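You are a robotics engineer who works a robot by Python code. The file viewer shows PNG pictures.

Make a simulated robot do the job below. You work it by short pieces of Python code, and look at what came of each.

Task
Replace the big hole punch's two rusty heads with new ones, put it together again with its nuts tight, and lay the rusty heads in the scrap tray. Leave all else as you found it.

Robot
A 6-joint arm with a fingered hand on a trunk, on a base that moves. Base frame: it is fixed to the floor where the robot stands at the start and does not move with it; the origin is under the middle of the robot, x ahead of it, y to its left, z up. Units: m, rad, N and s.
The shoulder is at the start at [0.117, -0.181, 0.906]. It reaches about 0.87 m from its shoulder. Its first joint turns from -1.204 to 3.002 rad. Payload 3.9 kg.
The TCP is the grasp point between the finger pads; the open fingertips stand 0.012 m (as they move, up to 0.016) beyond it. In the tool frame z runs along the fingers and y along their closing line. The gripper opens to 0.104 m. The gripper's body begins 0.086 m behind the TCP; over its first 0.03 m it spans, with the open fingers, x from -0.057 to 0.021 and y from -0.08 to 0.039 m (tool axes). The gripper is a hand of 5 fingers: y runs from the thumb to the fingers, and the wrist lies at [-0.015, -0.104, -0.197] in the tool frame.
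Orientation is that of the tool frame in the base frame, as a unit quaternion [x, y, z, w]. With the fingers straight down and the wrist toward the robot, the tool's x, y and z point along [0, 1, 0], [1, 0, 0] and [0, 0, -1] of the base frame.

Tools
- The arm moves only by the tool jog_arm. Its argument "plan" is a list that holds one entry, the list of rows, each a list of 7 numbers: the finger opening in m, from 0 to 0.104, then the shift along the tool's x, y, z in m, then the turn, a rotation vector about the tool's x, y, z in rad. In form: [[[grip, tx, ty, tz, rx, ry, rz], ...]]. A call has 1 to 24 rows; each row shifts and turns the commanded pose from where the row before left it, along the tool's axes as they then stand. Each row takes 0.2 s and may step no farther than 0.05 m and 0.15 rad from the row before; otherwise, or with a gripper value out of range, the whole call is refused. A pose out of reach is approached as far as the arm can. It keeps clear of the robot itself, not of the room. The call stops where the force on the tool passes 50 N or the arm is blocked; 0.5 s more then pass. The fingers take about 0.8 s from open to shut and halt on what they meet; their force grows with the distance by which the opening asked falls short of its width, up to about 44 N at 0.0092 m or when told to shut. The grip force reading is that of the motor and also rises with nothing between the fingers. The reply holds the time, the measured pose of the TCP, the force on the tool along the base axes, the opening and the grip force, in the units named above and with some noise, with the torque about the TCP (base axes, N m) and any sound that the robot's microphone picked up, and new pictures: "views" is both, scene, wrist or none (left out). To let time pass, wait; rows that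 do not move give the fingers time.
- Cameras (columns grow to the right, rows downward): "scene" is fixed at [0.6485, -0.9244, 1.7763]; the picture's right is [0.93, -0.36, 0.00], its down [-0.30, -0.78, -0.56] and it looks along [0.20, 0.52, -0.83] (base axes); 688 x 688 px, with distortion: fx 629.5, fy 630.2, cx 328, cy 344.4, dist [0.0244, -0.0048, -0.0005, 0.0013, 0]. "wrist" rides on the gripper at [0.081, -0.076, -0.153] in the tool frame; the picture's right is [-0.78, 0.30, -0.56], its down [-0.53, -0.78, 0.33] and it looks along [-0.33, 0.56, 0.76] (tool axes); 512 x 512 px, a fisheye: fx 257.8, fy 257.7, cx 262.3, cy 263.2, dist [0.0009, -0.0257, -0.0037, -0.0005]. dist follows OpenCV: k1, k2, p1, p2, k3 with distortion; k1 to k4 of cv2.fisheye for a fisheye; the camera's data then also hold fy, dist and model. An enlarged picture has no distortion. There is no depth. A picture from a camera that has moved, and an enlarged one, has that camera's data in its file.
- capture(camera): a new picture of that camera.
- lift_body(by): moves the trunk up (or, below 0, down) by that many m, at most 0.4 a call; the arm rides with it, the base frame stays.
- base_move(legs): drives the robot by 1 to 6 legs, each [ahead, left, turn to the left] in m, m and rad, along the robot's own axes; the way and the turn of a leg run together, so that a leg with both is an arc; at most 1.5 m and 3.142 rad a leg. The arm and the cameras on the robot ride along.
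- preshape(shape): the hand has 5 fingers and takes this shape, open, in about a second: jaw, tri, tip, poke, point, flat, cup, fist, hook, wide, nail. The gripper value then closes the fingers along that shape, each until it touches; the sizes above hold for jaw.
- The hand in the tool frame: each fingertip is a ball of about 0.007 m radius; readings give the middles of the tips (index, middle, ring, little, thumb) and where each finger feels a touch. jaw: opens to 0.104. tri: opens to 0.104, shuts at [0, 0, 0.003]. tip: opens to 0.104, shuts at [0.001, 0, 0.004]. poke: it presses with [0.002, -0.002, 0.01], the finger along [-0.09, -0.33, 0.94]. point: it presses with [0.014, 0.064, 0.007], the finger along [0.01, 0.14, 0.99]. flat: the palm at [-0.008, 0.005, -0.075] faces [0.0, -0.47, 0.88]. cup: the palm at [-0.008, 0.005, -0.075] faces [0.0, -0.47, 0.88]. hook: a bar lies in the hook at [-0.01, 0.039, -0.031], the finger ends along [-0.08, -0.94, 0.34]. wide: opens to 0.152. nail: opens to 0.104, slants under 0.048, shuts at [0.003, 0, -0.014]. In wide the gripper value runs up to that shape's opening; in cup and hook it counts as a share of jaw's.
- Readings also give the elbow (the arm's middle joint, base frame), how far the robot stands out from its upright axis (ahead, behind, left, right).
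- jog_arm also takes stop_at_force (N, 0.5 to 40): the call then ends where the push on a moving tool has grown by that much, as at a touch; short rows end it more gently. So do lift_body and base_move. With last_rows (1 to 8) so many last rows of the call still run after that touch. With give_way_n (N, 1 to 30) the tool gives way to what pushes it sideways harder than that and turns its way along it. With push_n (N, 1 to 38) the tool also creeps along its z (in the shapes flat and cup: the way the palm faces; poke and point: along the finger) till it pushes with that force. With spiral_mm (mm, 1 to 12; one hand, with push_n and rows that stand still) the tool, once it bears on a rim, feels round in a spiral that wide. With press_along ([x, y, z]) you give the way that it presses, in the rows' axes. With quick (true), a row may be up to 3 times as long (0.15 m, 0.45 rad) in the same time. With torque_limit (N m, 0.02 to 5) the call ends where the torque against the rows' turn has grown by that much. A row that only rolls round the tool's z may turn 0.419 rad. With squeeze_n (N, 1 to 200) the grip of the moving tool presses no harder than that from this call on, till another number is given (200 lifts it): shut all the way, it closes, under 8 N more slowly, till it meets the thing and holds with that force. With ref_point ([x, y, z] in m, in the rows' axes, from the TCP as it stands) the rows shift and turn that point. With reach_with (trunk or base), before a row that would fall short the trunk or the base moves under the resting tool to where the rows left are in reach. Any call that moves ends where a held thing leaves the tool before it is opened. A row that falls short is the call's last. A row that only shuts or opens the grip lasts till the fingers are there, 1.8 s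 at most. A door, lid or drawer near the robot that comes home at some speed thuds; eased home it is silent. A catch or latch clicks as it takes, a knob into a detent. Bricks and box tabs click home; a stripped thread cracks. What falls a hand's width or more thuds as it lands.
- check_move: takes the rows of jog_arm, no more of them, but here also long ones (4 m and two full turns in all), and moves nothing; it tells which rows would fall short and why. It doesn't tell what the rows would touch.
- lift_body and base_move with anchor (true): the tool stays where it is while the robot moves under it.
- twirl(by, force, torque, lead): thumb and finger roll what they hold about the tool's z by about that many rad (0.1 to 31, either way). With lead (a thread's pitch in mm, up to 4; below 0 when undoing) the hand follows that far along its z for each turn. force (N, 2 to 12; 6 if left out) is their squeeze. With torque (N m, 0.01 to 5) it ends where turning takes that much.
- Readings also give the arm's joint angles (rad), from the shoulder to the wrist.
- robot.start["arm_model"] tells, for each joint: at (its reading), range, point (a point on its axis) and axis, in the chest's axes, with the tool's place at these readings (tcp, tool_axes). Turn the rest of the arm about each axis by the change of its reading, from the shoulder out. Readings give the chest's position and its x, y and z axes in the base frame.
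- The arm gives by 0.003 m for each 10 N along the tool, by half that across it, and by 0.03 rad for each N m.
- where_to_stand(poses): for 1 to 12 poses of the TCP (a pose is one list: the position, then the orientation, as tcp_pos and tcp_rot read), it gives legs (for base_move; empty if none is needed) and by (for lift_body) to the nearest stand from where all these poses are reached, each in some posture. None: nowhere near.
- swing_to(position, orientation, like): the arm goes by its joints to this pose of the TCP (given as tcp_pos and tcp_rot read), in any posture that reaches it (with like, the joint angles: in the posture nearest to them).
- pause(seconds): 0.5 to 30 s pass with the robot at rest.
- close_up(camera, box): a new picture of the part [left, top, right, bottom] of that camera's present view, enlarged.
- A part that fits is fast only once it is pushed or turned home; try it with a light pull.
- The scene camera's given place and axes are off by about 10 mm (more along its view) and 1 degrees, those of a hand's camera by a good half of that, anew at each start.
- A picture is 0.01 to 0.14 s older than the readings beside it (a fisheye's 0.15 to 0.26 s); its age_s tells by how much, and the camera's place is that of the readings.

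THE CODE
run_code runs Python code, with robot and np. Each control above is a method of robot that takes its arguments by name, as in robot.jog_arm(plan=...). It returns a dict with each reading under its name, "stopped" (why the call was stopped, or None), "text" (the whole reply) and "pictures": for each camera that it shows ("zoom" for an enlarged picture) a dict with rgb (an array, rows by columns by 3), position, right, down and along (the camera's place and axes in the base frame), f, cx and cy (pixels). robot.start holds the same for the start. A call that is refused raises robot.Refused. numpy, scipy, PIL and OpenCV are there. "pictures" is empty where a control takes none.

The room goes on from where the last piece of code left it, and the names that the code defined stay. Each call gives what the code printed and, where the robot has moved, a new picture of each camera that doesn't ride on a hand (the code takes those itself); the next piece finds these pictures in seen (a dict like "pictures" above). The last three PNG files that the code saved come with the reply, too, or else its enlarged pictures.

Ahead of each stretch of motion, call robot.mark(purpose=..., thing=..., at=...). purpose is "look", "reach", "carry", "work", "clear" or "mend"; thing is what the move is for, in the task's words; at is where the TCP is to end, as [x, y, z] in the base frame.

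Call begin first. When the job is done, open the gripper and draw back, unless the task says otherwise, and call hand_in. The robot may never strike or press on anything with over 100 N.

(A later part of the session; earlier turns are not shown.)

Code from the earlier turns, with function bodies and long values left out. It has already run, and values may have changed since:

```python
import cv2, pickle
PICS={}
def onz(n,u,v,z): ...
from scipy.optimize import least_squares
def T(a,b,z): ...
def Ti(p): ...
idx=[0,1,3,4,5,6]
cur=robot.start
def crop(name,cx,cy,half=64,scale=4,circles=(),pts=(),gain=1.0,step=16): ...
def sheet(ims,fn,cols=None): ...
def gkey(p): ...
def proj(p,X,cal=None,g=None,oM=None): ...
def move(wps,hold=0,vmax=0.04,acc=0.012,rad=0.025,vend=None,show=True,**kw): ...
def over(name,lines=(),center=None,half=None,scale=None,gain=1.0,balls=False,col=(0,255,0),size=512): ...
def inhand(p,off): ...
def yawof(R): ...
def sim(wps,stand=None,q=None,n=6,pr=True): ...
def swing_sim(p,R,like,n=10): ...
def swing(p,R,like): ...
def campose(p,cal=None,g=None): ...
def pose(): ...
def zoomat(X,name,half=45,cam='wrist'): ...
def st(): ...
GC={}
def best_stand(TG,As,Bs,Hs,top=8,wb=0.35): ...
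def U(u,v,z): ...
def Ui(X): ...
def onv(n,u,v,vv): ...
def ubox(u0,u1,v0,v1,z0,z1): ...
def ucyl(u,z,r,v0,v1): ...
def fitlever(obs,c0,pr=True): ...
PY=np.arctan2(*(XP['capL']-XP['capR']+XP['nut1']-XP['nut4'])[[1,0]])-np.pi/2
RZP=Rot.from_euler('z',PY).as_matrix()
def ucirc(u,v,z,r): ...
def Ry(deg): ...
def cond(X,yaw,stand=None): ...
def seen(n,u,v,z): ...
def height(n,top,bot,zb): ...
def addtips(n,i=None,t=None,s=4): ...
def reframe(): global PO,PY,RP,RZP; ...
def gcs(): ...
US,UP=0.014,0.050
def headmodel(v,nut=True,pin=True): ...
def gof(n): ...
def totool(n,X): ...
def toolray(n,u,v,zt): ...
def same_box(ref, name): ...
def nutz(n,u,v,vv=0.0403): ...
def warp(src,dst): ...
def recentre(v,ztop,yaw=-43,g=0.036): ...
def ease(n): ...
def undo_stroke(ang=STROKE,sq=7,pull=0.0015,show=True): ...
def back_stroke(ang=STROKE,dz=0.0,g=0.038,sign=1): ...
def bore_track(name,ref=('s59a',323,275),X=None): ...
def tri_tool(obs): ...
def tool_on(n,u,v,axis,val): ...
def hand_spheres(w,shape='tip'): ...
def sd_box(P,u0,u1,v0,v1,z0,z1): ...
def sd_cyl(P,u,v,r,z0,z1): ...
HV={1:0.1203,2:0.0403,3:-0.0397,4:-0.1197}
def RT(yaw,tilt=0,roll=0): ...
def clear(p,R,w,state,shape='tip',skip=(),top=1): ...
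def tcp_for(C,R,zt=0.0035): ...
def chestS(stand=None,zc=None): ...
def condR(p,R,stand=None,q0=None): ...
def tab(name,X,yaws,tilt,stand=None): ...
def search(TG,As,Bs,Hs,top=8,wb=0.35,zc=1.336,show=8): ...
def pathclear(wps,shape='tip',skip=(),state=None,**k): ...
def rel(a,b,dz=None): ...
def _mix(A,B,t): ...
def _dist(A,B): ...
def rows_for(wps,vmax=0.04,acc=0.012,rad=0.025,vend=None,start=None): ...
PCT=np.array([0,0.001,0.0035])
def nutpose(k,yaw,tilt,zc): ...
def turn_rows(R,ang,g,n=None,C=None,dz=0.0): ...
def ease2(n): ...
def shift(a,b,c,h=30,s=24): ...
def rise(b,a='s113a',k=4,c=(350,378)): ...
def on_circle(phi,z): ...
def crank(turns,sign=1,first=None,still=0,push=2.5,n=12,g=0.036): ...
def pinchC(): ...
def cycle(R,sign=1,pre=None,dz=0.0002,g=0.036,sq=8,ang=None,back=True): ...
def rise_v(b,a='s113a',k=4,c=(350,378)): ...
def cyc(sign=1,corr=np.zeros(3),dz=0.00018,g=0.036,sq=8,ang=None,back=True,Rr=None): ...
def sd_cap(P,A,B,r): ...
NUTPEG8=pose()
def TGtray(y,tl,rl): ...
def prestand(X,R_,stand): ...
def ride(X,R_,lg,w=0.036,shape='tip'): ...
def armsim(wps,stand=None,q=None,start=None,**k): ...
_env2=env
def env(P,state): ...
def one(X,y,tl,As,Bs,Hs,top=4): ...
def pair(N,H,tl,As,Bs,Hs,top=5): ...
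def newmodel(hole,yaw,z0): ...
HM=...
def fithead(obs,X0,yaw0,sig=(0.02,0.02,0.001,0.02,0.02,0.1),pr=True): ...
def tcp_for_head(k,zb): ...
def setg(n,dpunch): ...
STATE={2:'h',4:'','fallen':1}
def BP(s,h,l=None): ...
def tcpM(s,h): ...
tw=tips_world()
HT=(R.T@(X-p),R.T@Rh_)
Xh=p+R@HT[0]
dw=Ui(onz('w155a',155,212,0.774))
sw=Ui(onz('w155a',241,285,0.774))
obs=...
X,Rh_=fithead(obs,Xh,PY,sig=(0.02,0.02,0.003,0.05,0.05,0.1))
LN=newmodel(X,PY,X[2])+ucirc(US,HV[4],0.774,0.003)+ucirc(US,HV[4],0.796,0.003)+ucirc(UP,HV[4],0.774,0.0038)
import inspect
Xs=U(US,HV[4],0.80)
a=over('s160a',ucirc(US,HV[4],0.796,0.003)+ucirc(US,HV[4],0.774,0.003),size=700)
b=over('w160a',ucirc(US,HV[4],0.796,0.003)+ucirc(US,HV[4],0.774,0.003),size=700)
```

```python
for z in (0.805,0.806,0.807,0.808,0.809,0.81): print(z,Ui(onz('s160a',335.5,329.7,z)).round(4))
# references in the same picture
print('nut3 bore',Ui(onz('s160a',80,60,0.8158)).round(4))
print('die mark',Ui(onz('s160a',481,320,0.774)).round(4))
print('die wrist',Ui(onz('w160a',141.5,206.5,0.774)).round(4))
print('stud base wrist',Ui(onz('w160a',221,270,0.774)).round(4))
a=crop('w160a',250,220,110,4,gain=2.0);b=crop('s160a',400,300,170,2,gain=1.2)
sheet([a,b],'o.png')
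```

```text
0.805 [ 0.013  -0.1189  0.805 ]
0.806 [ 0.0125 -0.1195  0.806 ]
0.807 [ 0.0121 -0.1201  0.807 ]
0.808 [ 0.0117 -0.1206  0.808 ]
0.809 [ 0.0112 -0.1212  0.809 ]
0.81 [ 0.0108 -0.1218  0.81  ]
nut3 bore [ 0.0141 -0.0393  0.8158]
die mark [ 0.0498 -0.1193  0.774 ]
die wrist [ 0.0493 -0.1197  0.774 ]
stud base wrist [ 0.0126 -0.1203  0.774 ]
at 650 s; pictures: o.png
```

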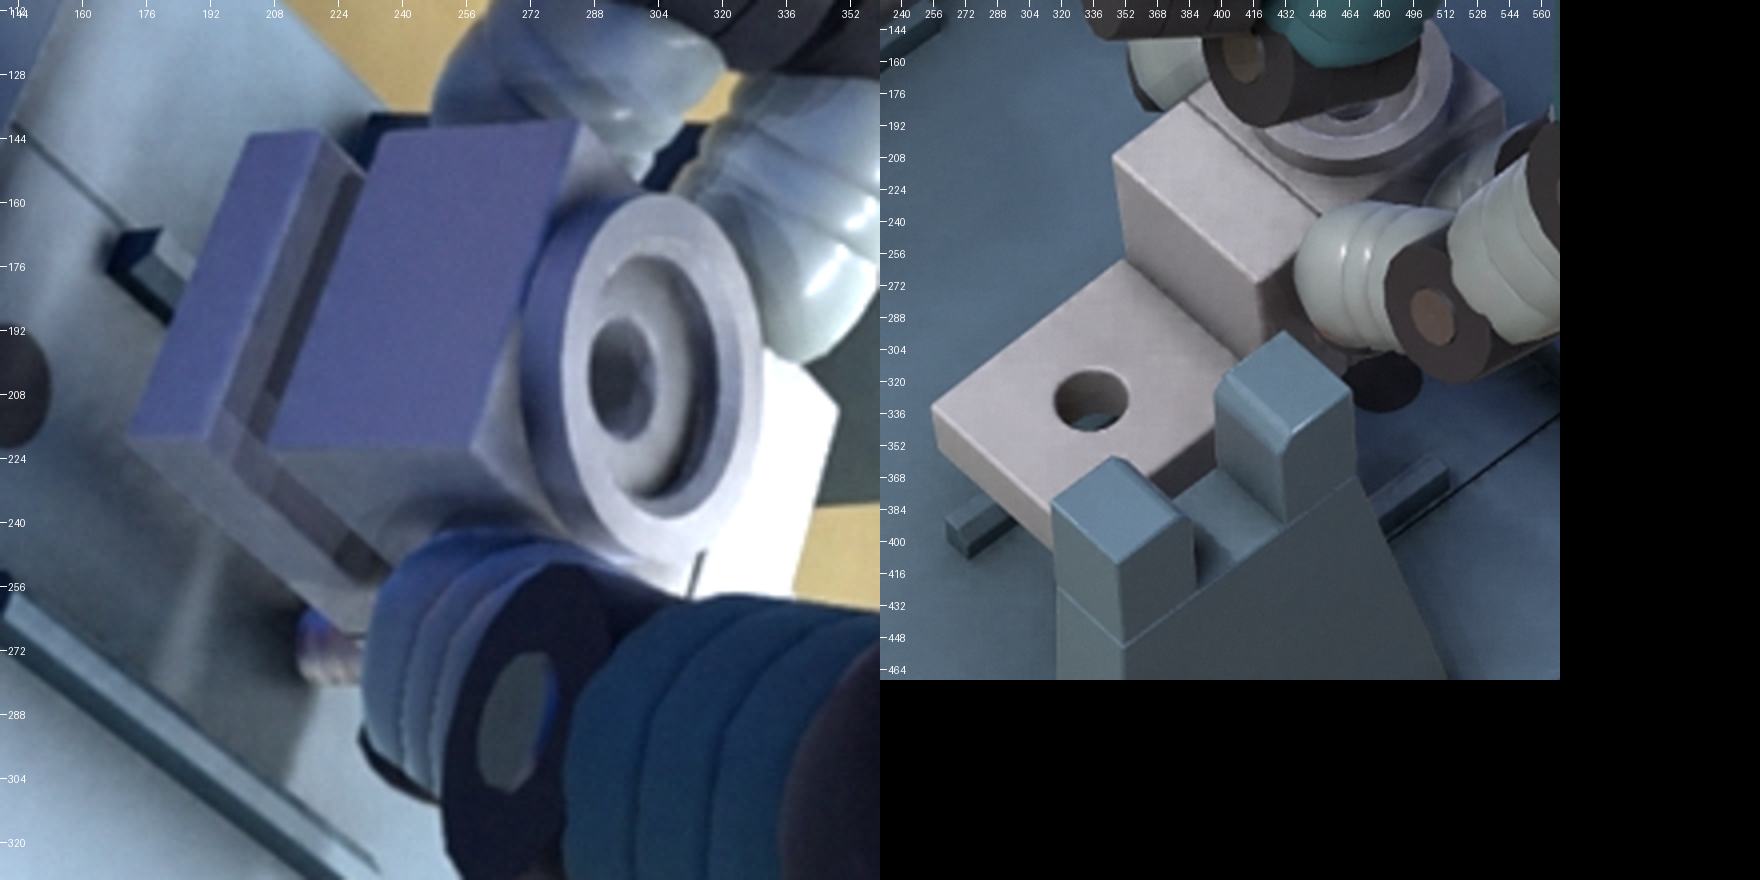

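```python
p,R=pose()
tgt=p+RZP@np.array([0.002,0.0007,-0.0015])
robot.mark(purpose='carry',thing='new head',at=[float(x) for x in tgt+[0,0,-0.026]])
r=move([(tgt,R,0.0)],hold=2,vmax=0.003,stop_at_force=4)
zoomat(U(US,HV[4],0.80),'s161a',half=36,cam='scene'); zoomat(U(0.03,HV[4],0.80),'w161a',half=70)
print(Ui(np.array(cur['tcp_pos'])).round(4),Ui(PICS['s160a']['tcp']).round(4))
d,q=shift('s160a','s161a',(335,330));print(d,q)
for z in (0.804,0.805,0.806,0.807): print(z,Ui(onz('s161a',335.5+d[0],329.7+d[1],z)).round(4))
a=crop('w161a',220,220,110,3,gain=2.0);b=crop('s161a',400,300,170,2,gain=1.2)
sheet([a,b],'o.png')
```

```text
t 650.3 stopped None | tcp [ 0.8542 -0.2345  0.8207] tab [ 0.723  -0.5117  0.8207] yaw -87.5 z [-0.301 -0.134 -0.944] | F [-0.3, -0.8, -0.9] T [0.02, -0.01, -0.05] | grip 0.0191 9.9 | q [0.443, 0.363, 0.0, 0.883, -0.305, -1.716, 1.55]
   > mean force: [0.32, 0.48, -1.5]
   > touch: [[0.0093, 0.0104, 0.0037], [-0.0083, 0.0112, 0.0036], -, -, [-0.0004, -0.0117, 0.0022]]
   > joints allow a turn about the tool's z of: [0.349, -2.618]
[ 0.0461 -0.1191  0.8207] [ 0.0439 -0.1204  0.8234]
[3.0281 0.9312] 0.9929712414741516
0.804 [ 0.0137 -0.1189  0.804 ]
0.805 [ 0.0132 -0.1195  0.805 ]
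0.806 [ 0.0128 -0.1201  0.806 ]
0.807 [ 0.0124 -0.1206  0.807 ]
at 650 s; pictures: scene, s161a.png, w161a.png, o.png
```

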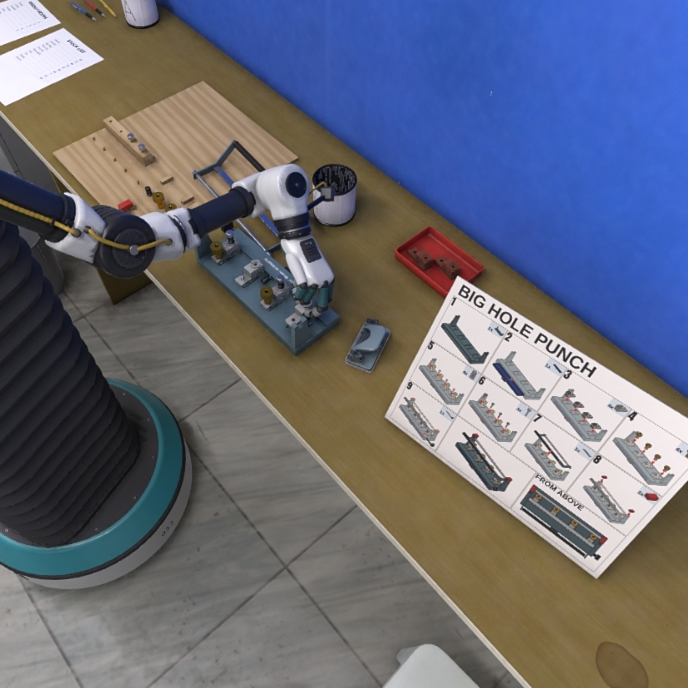

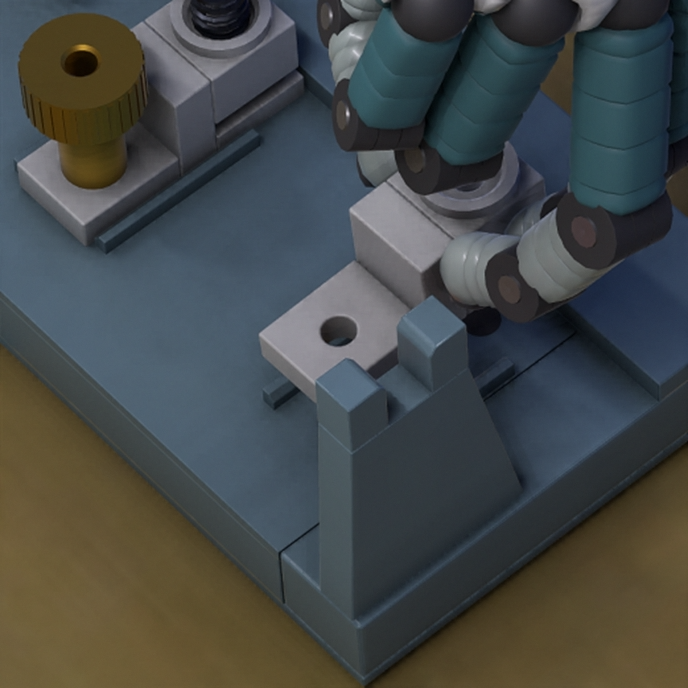

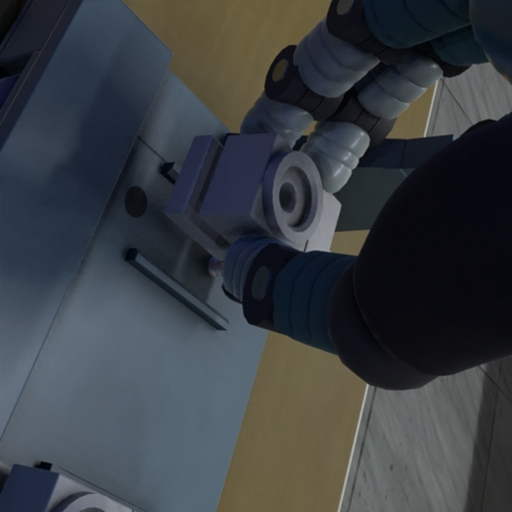

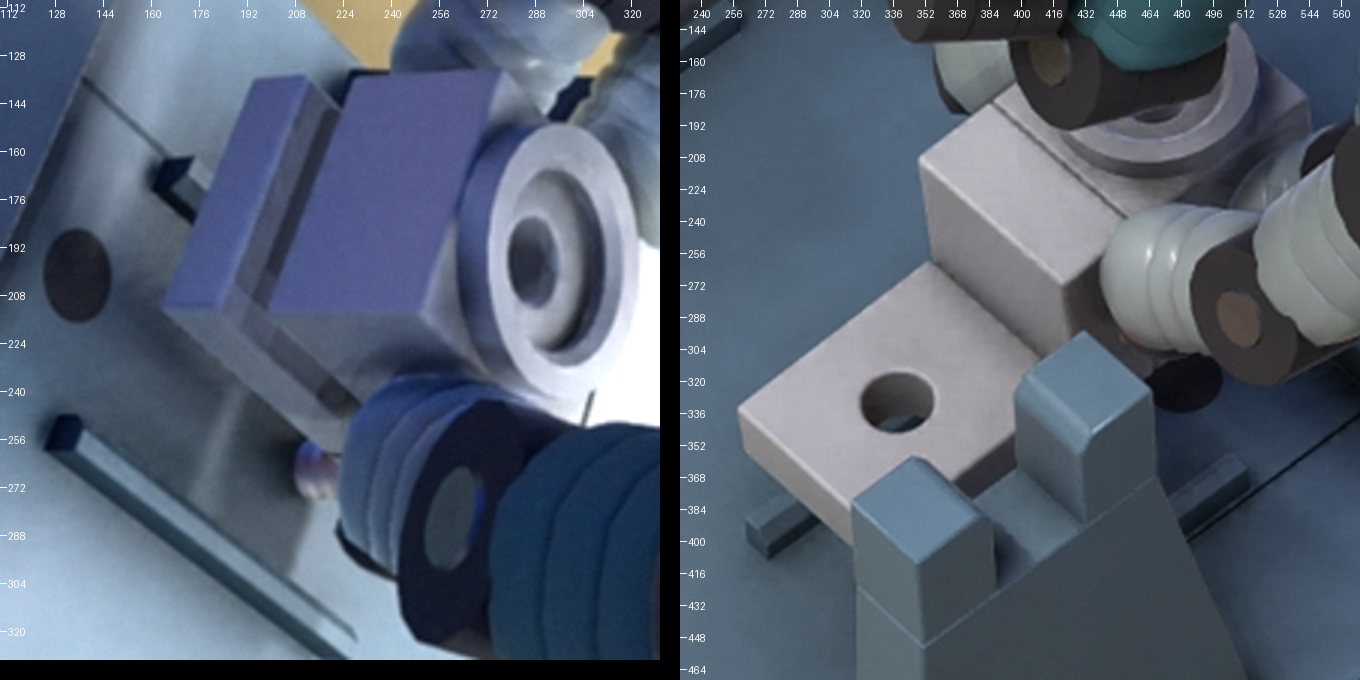

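```python
def f(x):
    D=RZP@x
    o,M=campose(PICS['w160a']);o1,M1=campose(PICS['w161a'])
    Xd=onz('w160a',141.5,206.5,0.774)
    a=proj('w161a',Xd,oM=(o+D,M1))[0]-[135.0,201.2]
    Xh=onz('s160a',335.5,329.7,0.807)
    b=proj('s161a',Xh+D)[0]-[335.5+d[0],329.7+d[1]]
    return np.r_[a,b]
s=least_squares(f,np.zeros(3),x_scale=1e-3);print(s.x.round(4),s.fun.round(2))
for n in ('w160a','w161a'):
    print(n,[PICS[n][k] for k in ('f','cx','cy')],np.round(PICS[n]['along'],4))
print(shift('w160a','w161a',(141,206)),shift('w160a','w161a',(296,205)))
```

```text
[ 0.0004 -0.0003 -0.0004] [ 0.09  0.34 -0.25 -0.04]
w160a [845.0, 268.5, 63.1] [-0.3099 -0.7354 -0.6026]
w161a [842.9, 260.8, 56.2] [-0.3098 -0.7359 -0.602 ]
(array([2.0255, 2.0831]), 0.9762752652168274) (array([-0.1288, -0.1198]), 0.993020236492157)
at 650 s; pictures: none, as the robot has not moved
```

```python
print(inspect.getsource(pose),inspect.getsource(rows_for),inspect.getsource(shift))
zoomat(U(US,HV[4],0.80),'s162a',half=36,cam='scene'); zoomat(U(0.03,HV[4],0.80),'w162a',half=70)
print(shift('s160a','s162a',(335,330)),shift('w160a','w162a',(141,206)))
for n in ('w160a','w161a','w162a'): print(Ui(np.array(PICS[n]['position'])).round(4))
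```

```text
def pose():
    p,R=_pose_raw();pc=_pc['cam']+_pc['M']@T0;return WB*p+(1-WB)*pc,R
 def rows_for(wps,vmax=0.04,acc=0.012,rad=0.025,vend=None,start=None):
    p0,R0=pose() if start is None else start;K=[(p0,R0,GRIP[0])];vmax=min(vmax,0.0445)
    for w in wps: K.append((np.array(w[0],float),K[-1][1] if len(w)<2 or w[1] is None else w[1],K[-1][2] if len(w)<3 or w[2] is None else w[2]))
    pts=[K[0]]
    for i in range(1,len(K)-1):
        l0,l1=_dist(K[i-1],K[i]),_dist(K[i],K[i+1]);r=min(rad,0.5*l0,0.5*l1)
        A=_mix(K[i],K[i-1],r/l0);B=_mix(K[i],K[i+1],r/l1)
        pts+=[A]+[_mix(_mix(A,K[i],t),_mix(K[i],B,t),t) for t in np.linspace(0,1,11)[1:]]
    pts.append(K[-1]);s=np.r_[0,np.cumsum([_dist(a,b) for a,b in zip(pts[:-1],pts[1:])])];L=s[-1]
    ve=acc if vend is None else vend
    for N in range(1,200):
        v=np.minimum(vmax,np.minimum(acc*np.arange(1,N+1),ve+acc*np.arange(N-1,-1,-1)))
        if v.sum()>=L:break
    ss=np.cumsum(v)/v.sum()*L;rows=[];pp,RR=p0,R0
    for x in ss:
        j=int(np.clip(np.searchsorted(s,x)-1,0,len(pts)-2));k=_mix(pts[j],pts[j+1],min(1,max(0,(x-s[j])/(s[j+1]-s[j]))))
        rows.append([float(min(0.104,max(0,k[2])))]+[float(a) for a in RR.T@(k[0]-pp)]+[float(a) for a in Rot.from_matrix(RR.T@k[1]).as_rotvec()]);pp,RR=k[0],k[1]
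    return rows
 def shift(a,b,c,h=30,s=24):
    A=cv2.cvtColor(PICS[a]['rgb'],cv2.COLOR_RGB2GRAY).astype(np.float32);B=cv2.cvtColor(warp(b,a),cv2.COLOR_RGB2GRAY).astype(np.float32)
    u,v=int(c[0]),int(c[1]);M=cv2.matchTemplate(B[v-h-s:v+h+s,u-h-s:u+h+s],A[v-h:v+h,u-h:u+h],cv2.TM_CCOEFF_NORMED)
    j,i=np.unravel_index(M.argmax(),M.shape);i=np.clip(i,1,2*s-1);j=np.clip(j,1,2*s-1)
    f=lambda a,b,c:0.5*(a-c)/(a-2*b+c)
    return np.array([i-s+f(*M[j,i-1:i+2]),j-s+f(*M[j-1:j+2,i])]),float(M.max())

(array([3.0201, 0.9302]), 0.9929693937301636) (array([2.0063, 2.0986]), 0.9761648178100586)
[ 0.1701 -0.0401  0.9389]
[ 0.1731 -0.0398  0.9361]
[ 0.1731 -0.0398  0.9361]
at 650 s; pictures: s162a.png, w162a.png
```

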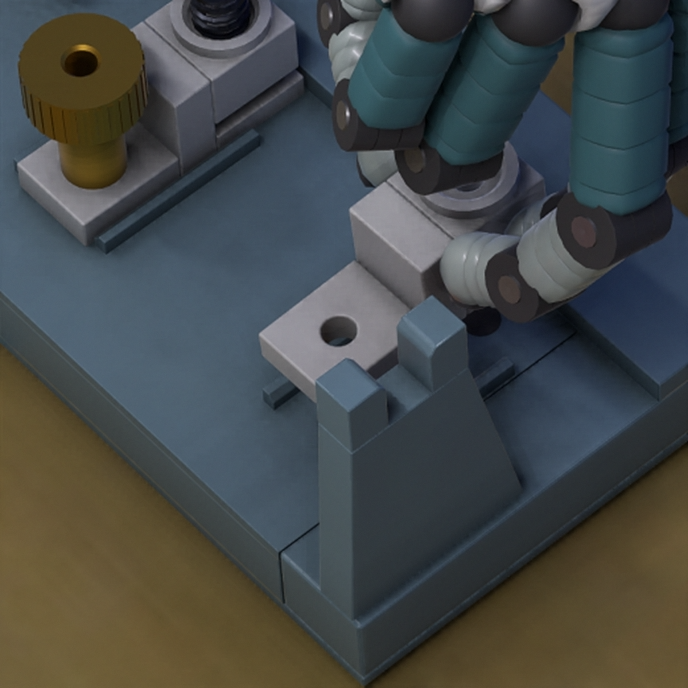

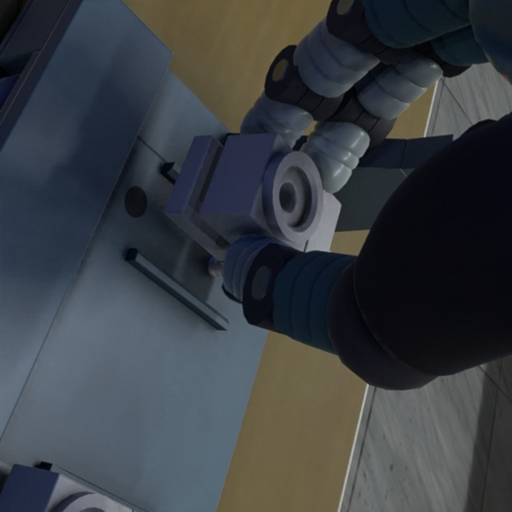

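```python
p,R=pose()
tgt=p+RZP@np.array([0.0015,0.0011,-0.0015])
r=move([(tgt,R,0.0)],hold=2,vmax=0.003,stop_at_force=4)
zoomat(U(US,HV[4],0.80),'s163a',half=36,cam='scene'); zoomat(U(0.03,HV[4],0.80),'w163a',half=70)
def realmove(sa,sb,wa,wb,cs,Xs,cw,zw):
    """true shift of the held thing between two picture pairs; cs: its pixel in sa (place Xs); cw: pixel of a fixed mark in wa at height zw"""
    ds,q1=shift(sa,sb,cs)
    A=cv2.cvtColor(PICS[wa]['rgb'],cv2.COLOR_RGB2GRAY).astype(np.float32);B=cv2.cvtColor(PICS[wb]['rgb'],cv2.COLOR_RGB2GRAY).astype(np.float32)
    def m(c,h=22,s=60):
        u,v=int(c[0]),int(c[1]);M=cv2.matchTemplate(B[max(0,v-h-s):v+h+s,max(0,u-h-s):u+h+s],A[v-h:v+h,u-h:u+h],cv2.TM_CCOEFF_NORMED);j,i=np.unravel_index(M.argmax(),M.shape)
        f=lambda a,b,c:0.5*(a-c)/(a-2*b+c)
        return np.array([i+max(0,u-h-s)+h-u+f(*M[j,i-1:i+2]),j+max(0,v-h-s)+h-v+f(*M[j-1:j+2,i])]),M.max()
    dh,q2=m(proj(wa,Xs)[0] if len(cw)==2 else cw[2:]);dw,q3=m(cw[:2]);dw=dw-dh
    Xd=onz(wa,cw[0],cw[1],zw)
    def f(x):
        D=RZP@x
        return np.r_[(proj(wa,Xd-D)-proj(wa,Xd))[0]-dw,(proj(sa,Xs+D)-proj(sa,Xs))[0]-ds]
    s=least_squares(f,np.zeros(3),x_scale=1e-3);print('real move',(s.x*1000).round(2),'res',s.fun.round(1),'q',round(q1,2),round(q2,2),round(q3,2));return s.x
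X160=onz('s160a',335.5,329.7,0.807)
x=realmove('s160a','s161a','w160a','w161a',(335,330),X160,(141.5,206.5,300,205),0.774)
x=realmove('s160a','s163a','w160a','w163a',(335,330),X160,(141.5,206.5,300,205),0.774);print(Ui(X160)+x)
a=crop('w163a',220,220,110,3,gain=2.0);b=crop('s163a',400,300,170,2,gain=1.2)
sheet([a,b],'o.png')
```

```text
t 651.1 stopped None | tcp [ 0.8564 -0.2334  0.8179] tab [ 0.7255 -0.5115  0.8179] yaw -87.6 z [-0.301 -0.134 -0.944] | F [-0.2, 0.0, -1.0] T [-0.01, 0.0, -0.02] | grip 0.0191 9.5 | q [0.452, 0.36, 0.0, 0.864, -0.311, -1.705, 1.553]
   > mean force: [0.0, -0.05, -1.08]
   > touch: [[0.0089, 0.0111, 0.004], [-0.0091, 0.0104, 0.0027], -, -, [-0.0008, -0.011, 0.0026]]
   > joints allow a turn about the tool's z of: [0.349, -2.618]
real move [ 0.57 -0.3  -0.57] res [-0.1 -0.4  0.3  0. ] q 0.99 0.99 0.97
real move [ 2.2   0.68 -2.08] res [-0.3 -0.9  0.7  0.1] q 0.99 0.99 0.98
[ 0.0143 -0.1194  0.8049]
at 651 s; pictures: scene, s163a.png, w163a.png, o.png
```

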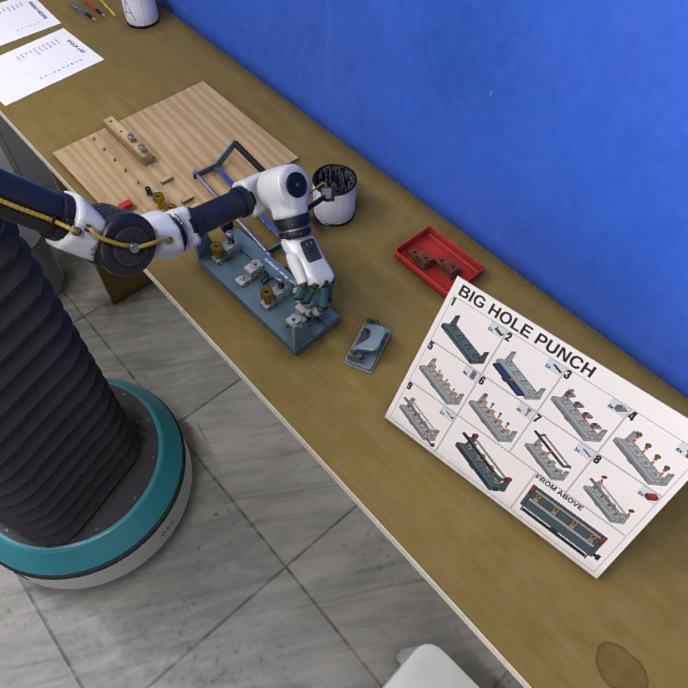

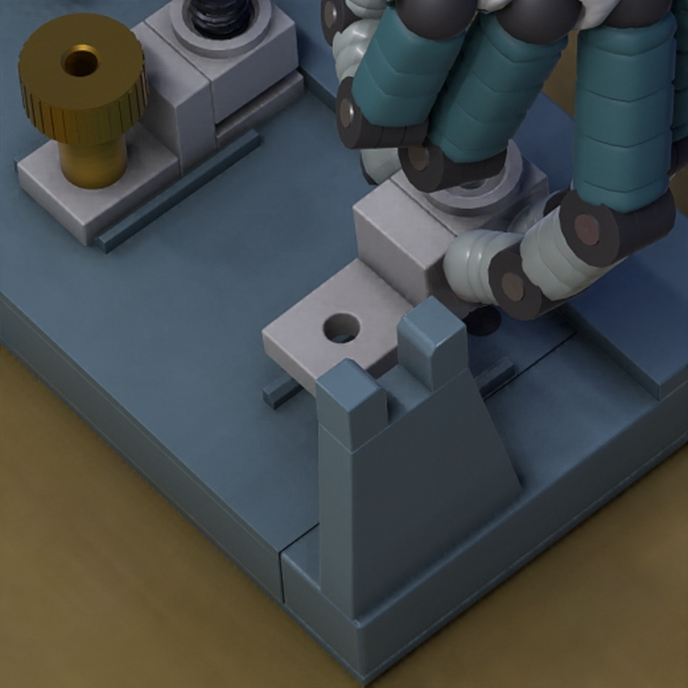

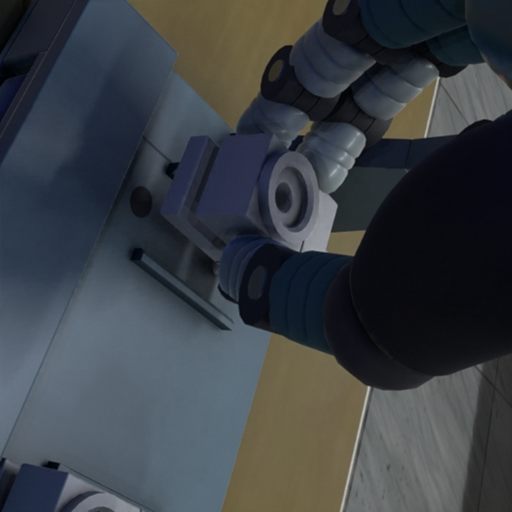

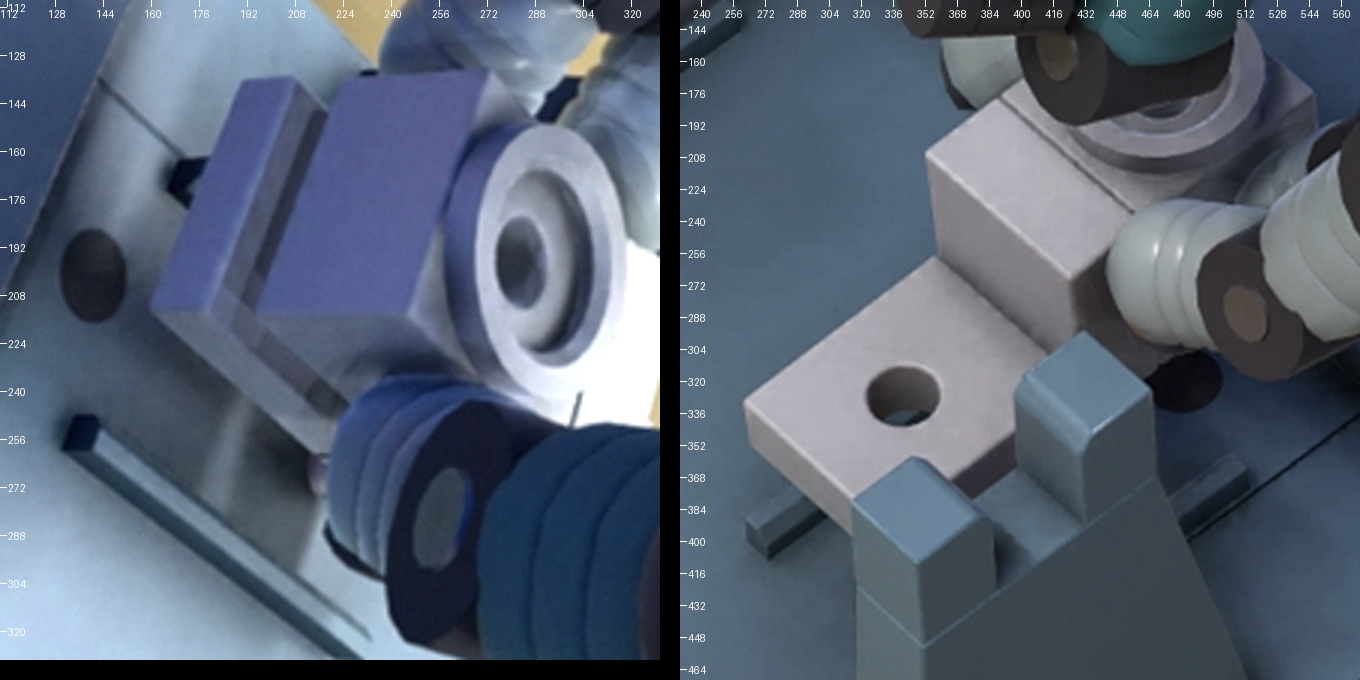

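```python
p,R=pose()
r=move([(p+[0,0,-0.0265],R,0.0)],hold=2,vmax=0.004,stop_at_force=4)
zoomat(U(US,HV[4],0.80),'s164a',half=36,cam='scene'); zoomat(U(0.03,HV[4],0.79),'w164a',half=70)
print(pose()[0]-p)
a=over('s164a',headmodel(HV[4],False,False)+ucirc(US,HV[4],0.796,0.003),center=(400,340),half=170,scale=2);b=crop('w164a',256,256,170,2,gain=1.8)
sheet([a,b],'o.png')
```

```text
t 653.0 stopped stopped in row 7: the force on the tool changed by as much as was asked; the commanded pose now lies on the row's line, as far along as the tool got | tcp [ 0.8545 -0.2337  0.8013] tab [ 0.7236 -0.5111  0.8013] yaw -87.6 z [-0.302 -0.132 -0.944] | F [-0.8, -0.1, -1.9] T [0.05, -0.02, -0.02] | grip 0.0177 10.0 | q [0.476, 0.347, 0.0, 0.766, -0.323, -1.635, 1.58]
   > touch: [[0.0086, 0.0118, 0.0048], [-0.0095, 0.0105, 0.0042], -, -, [0.0002, -0.0115, 0.0029]]
   > joints allow a turn about the tool's z of: [0.175, -2.443]
   > stopped in row 7: the force on the tool changed by as much as was asked; the commanded pose now lies on the row's line, as far along as the tool got
[-0.0014  0.     -0.0179]
at 653 s; pictures: scene, s164a.png, w164a.png, o.png
```

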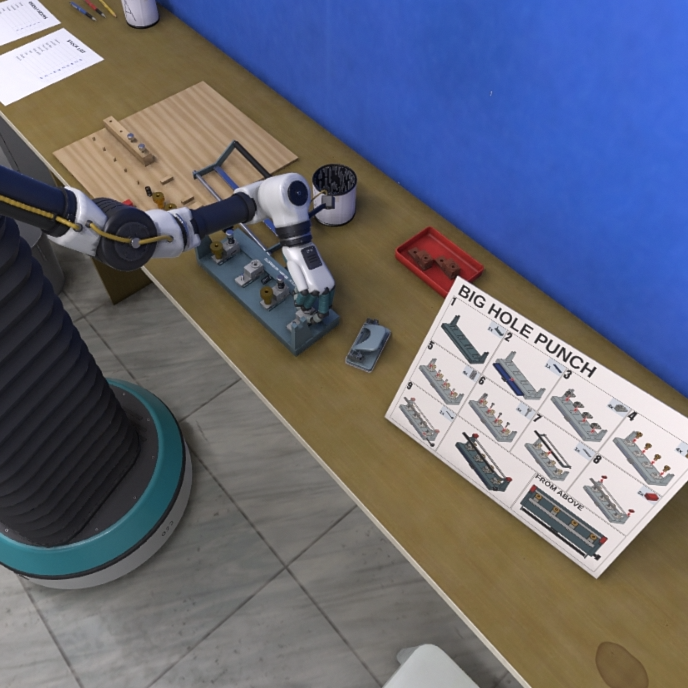

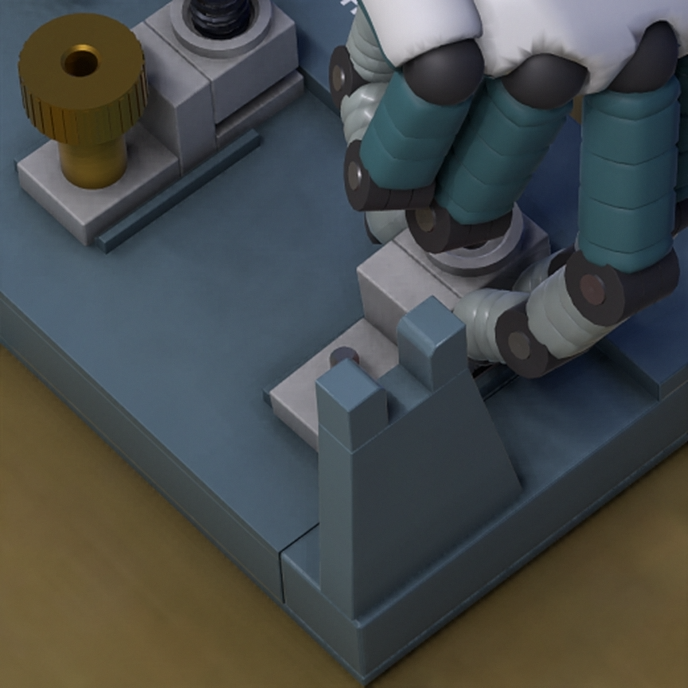

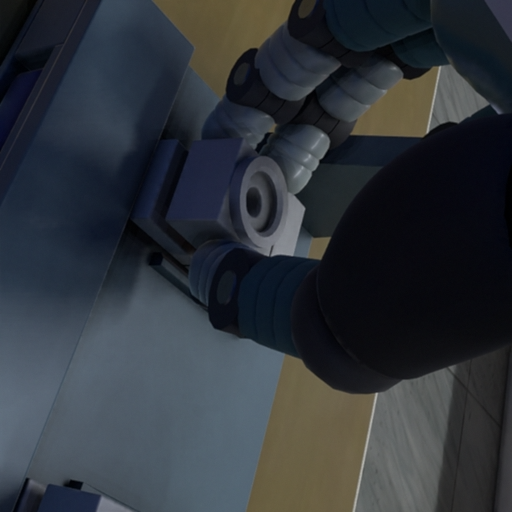

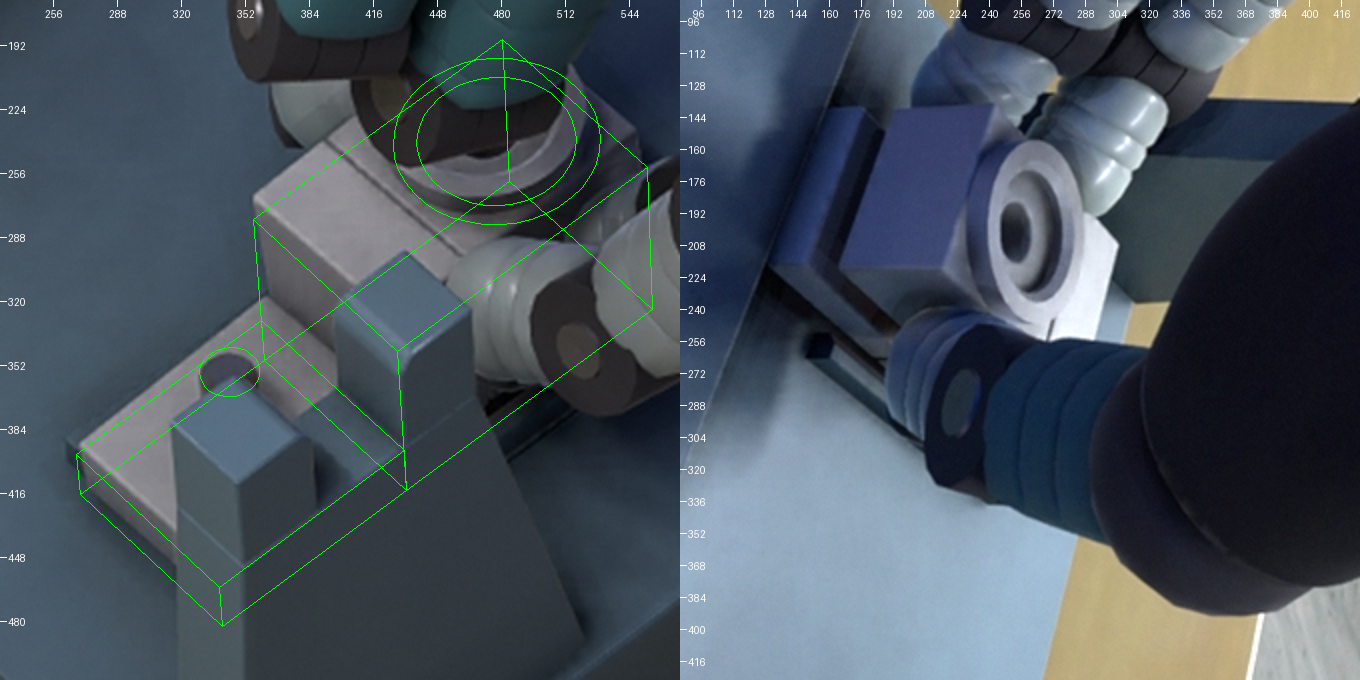

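```python
p,R=pose()
r=move([(p+[0,0,-0.009],R,0.0)],hold=2,vmax=0.0025,stop_at_force=4.5)
zoomat(U(US,HV[4],0.80),'s165a',half=36,cam='scene'); zoomat(U(0.03,HV[4],0.79),'w165a',half=70)
print(pose()[0]-p)
a=over('s165a',headmodel(HV[4],False,False)+ucirc(US,HV[4],0.796,0.003),center=(400,340),half=170,scale=2);b=crop('w165a',256,256,170,2,gain=1.8)
sheet([a,b],'o.png')
```

```text
t 654.6 stopped stopped in row 5: the force on the tool changed by as much as was asked; the commanded pose now lies on the row's line, as far along as the tool got | tcp [ 0.8563 -0.2347  0.795 ] tab [ 0.7249 -0.5126  0.795 ] yaw -87.6 z [-0.304 -0.132 -0.944] | F [-0.6, 0.2, 0.6] T [0.01, 0.04, -0.06] | grip 0.0178 9.6 | q [0.492, 0.346, 0.0, 0.723, -0.326, -1.609, 1.585]
   > touch: [[0.0084, 0.011, 0.0032], [-0.0094, 0.0102, 0.0033], -, -, [0.0003, -0.011, 0.0039]]
   > joints allow a turn about the tool's z of: [0.175, -2.443]
   > stopped in row 5: the force on the tool changed by as much as was asked; the commanded pose now lies on the row's line, as far along as the tool got
[ 0.0018 -0.0012 -0.0057]
at 655 s; pictures: scene, s165a.png, w165a.png, o.png
```

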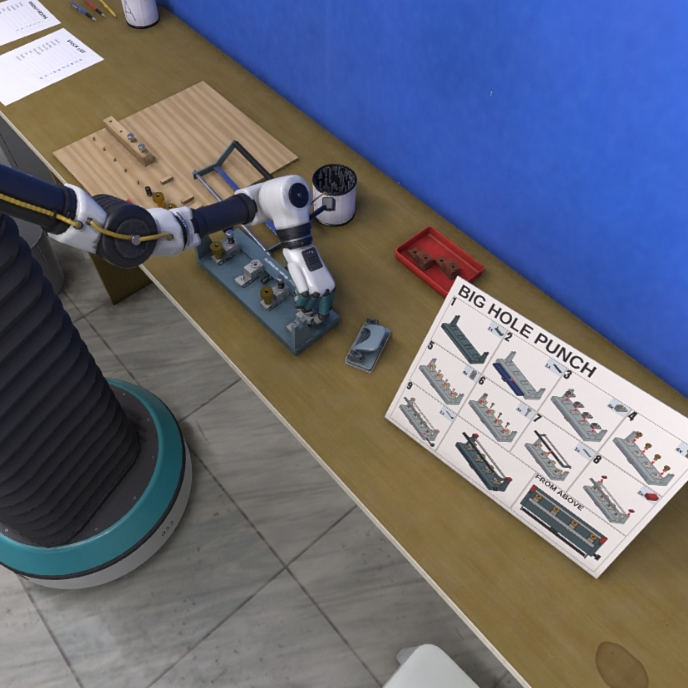

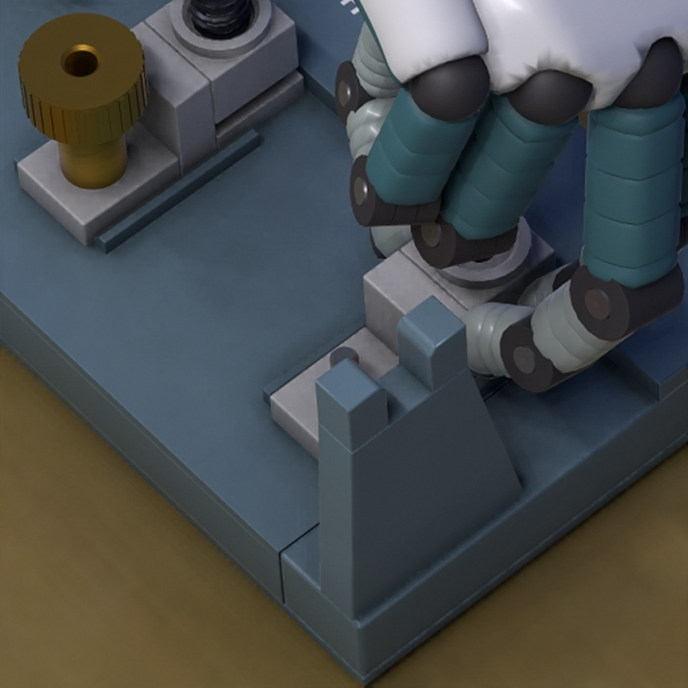

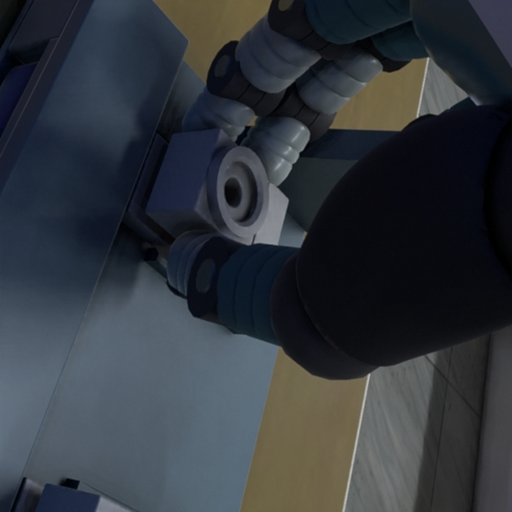

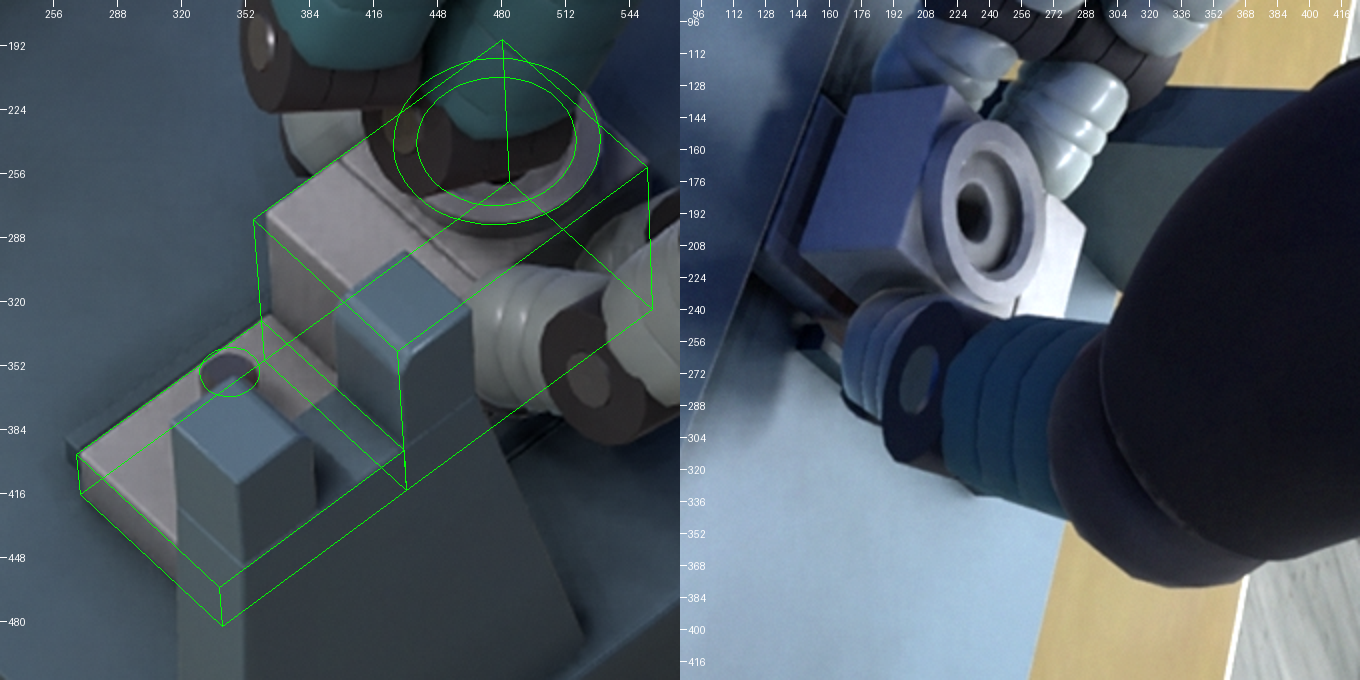

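```python
import linecache,re
fn=undo_stroke.__code__.co_filename;print(fn, move.__code__.co_filename)
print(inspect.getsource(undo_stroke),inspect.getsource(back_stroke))
hits=[]
for k,v in list(linecache.cache.items()):
    if len(v)>2 and not k.startswith('/') :
        s=''.join(v[2])
        if 'twirl(' in s and 'linecache' not in s: hits.append((k,[l.strip() for l in v[2] if 'twirl' in l]))
print(hits)
print(type(tw), tw if not callable(tw) else '')
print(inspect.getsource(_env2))
```

```text
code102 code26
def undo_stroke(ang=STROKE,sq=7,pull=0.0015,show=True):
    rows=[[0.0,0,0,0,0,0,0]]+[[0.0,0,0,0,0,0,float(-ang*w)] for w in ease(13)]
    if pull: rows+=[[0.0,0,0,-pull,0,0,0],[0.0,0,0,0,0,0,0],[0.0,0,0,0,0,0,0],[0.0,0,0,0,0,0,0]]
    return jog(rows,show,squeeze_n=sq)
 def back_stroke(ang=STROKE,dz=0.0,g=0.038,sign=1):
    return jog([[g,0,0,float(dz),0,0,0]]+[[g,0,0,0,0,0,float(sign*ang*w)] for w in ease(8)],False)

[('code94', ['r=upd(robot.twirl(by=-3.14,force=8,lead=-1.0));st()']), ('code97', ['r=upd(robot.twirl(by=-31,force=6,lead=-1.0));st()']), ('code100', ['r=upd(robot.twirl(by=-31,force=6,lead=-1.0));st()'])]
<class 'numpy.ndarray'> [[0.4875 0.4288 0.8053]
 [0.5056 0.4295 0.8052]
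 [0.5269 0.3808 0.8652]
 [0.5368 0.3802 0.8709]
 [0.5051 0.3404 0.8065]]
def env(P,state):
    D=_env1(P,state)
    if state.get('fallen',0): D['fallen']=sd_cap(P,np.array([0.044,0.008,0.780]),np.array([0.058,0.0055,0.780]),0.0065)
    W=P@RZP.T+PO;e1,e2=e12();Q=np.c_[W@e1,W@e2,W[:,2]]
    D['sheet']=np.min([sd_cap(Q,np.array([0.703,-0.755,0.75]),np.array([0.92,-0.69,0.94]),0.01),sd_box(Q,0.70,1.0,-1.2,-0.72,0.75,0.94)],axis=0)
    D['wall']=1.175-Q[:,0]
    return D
at 655 s; pictures: none, as the robot has not moved
```

```python
C8=NUTPEG8[0]+NUTPEG8[1]@PCT;print(Ti(C8))
STATE.update({4:'h'})
for yaw in range(-60,140,15):
    R_=RT(yaw,30);o=[]
    for dz in (0,0.06):
        sv,b,q=condR(C8+[0,0,dz]-R_@PCT,R_);o.append((round(sv,3),round(b,2),q[idx].round(2).tolist()))
    print(yaw,o[0],o[1][:2],clear(C8-R_@PCT,R_,0.038,STATE,'tip',top=3))
for yaw in (-47,-20,0,20,35):
    p_,R_=nutpose(4,yaw,30,0.814);sv,b,q=condR(p_,R_);print('seat',yaw,round(sv,3),round(b,2),q[idx].round(2),clear(p_,R_,0.036,STATE,'tip',top=2))
```

```text
[ 0.6816 -0.0945  0.7879]
-60 (np.float64(-0.04), np.float64(-0.14), [0.62, -0.36, 0.53, -0.86, -1.81, 1.65]) (np.float64(-0.036), np.float64(-0.16)) [(-1.9, 'nutpeg7', 'thumb'), (4.2, 'nutpeg8', 'index'), (21.0, 'peg7', 'thumb')]
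-45 (np.float64(-0.054), np.float64(-0.16), [1.01, -0.38, 0.03, -0.89, -1.37, 1.82]) (np.float64(-0.014), np.float64(-0.18)) [(4.3, 'nutpeg7', 'thumb'), (5.2, 'nutpeg8', 'index'), (21.8, 'peg8', 'index')]
-30 (np.float64(-0.004), np.float64(-0.18), [0.59, -0.4, 0.43, -1.15, -1.44, 1.36]) (np.float64(-0.039), np.float64(-0.21)) [(6.2, 'nutpeg8', 'index'), (12.0, 'nutpeg7', 'thumb'), (21.8, 'capA', 'thumb')]
-15 (np.float64(-0.019), np.float64(-0.25), [0.39, -0.4, 0.73, -1.28, -1.28, 1.07]) (np.float64(-0.058), np.float64(-0.27)) [(5.8, 'nutpeg8', 'thumb'), (19.1, 'capA', 'thumb'), (20.4, 'nutpeg7', 'thumb')]
0 (np.float64(-0.026), np.float64(-0.31), [0.24, -0.4, 0.94, -1.32, -1.08, 0.8]) (np.float64(-0.07), np.float64(-0.32)) [(4.9, 'nutpeg8', 'thumb'), (18.2, 'capA', 'thumb'), (22.0, 'peg8', 'thumb')]
15 (np.float64(-0.026), np.float64(-0.35), [0.12, -0.4, 1.11, -1.27, -0.87, 0.51]) (np.float64(-0.074), np.float64(-0.36)) [(4.1, 'nutpeg8', 'thumb'), (20.0, 'capA', 'thumb'), (21.4, 'peg8', 'thumb')]
30 (np.float64(-0.02), np.float64(-0.39), [0.04, -0.4, 1.25, -1.07, -0.69, 0.13]) (np.float64(-0.071), np.float64(-0.39)) [(3.5, 'nutpeg8', 'thumb'), (16.7, 'nutpeg7', 'index'), (21.0, 'peg8', 'thumb')]
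45 (np.float64(-0.011), np.float64(-0.4), [-0.01, -0.4, 1.39, -0.7, -0.62, -0.39]) (np.float64(-0.058), np.float64(-0.41)) [(3.2, 'nutpeg8', 'thumb'), (8.5, 'nutpeg7', 'index'), (20.8, 'peg8', 'thumb')]
60 (np.float64(0.066), np.float64(-0.38), [-0.03, -0.37, 1.53, -0.26, -0.7, -0.92]) (np.float64(-0.022), np.float64(-0.41)) [(1.3, 'nutpeg7', 'index'), (3.2, 'nutpeg8', 'thumb'), (20.7, 'peg8', 'thumb')]
75 (np.float64(0.084), np.float64(-0.29), [-0.02, -0.28, 1.61, 0.09, -0.86, -1.29]) (np.float64(0.091), np.float64(-0.34)) [(-3.3, 'nutpeg7', 'index'), (3.5, 'nutpeg8', 'thumb'), (20.0, 'peg7', 'index')]
90 (np.float64(0.092), np.float64(-0.16), [0.02, -0.17, 1.63, 0.37, -1.02, -1.55]) (np.float64(0.093), np.float64(-0.2)) [(-4.0, 'nutpeg7', 'index'), (4.0, 'nutpeg8', 'thumb'), (18.0, 'peg7', 'index')]
105 (np.float64(0.094), np.float64(-0.04), [0.08, -0.07, 1.59, 0.59, -1.19, -1.77]) (np.float64(0.093), np.float64(-0.06)) [(-0.7, 'nutpeg7', 'index'), (4.8, 'nutpeg8', 'thumb'), (18.7, 'peg7', 'index')]
120 (np.float64(0.097), np.float64(0.06), [0.17, -0.0, 1.5, 0.74, -1.35, -1.98]) (np.float64(0.096), np.float64(0.06)) [(5.1, 'nutpeg7', 'index'), (5.7, 'nutpeg8', 'thumb'), (21.8, 'peg7', 'index')]
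135 (np.float64(0.095), np.float64(0.14), [0.28, 0.03, 1.36, 0.83, -1.52, -2.19]) (np.float64(0.102), np.float64(0.14)) [(6.3, 'nutpeg8', 'index'), (11.1, 'nutpeg7', 'index'), (20.3, 'upL', 'cam')]
seat -47 0.095 0.39 [ 0.13  0.33  1.26 -0.47 -1.52  0.97] [(5.9, 'upR', 'index'), (10.2, 'head4', 'index')]
seat -20 0.096 0.35 [-0.09  0.39  1.5  -0.42 -1.23  0.7 ] [(6.1, 'head4', 'index'), (17.0, 'upR', 'ring')]
seat 0 0.087 0.38 [-0.25  0.48  1.62 -0.31 -0.98  0.51] [(4.9, 'head4', 'index'), (20.7, 'stud4', 'index')]
seat 20 0.069 0.46 [-0.39  0.61  1.67 -0.14 -0.71  0.31] [(5.5, 'head4', 'index'), (12.5, 'upR', 'thumb')]
seat 35 0.054 0.53 [-0.47  0.72  1.68  0.06 -0.49  0.09] [(6.1, 'upR', 'thumb'), (8.2, 'head4', 'index')]
at 655 s; pictures: none, as the robot has not moved
```

```python
p,R=pose()
R8=RT(120,30)
wA=[(p+[0,0,0.075],R,0.028),(T(0.715,-0.47,0.905),RT(-50,20),0.028)]
print(pathclear(wA,'tri',skip=('head4',)));q=armsim(wA)
wB=[(T(0.72,-0.43,0.905),RT(5,20),0.05),(T(0.745,-0.34,0.905),RT(65,25),0.044),(T(0.73,-0.22,0.90),RT(105,30),0.04),(C8+[0,0,0.075]-R8@PCT,R8,0.038),(C8+[0,0,0.028]-R8@PCT,R8,0.038)]
q2=armsim(wB,q=q,start=wA[-1][:2])
print(clear(wA[-1][0],wA[-1][1],0.104,STATE,'tip'))
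```

```text
(9, (8.4, 'platform', 'index'))
rows 9 sheet 0.306 sv 0.055 body 0.42 dq 0.16 lowest joint 0.956 [ 0.17  0.36  0.    1.57 -0.38 -1.74  0.97]
rows 28 sheet 0.380 sv 0.075 body 0.06 dq 0.16 lowest joint 0.959 [ 0.16 -0.01  0.    1.6   0.73 -1.42 -1.92]
(76.7, 'pin3', 'thumb')
at 655 s; pictures: none, as the robot has not moved
```

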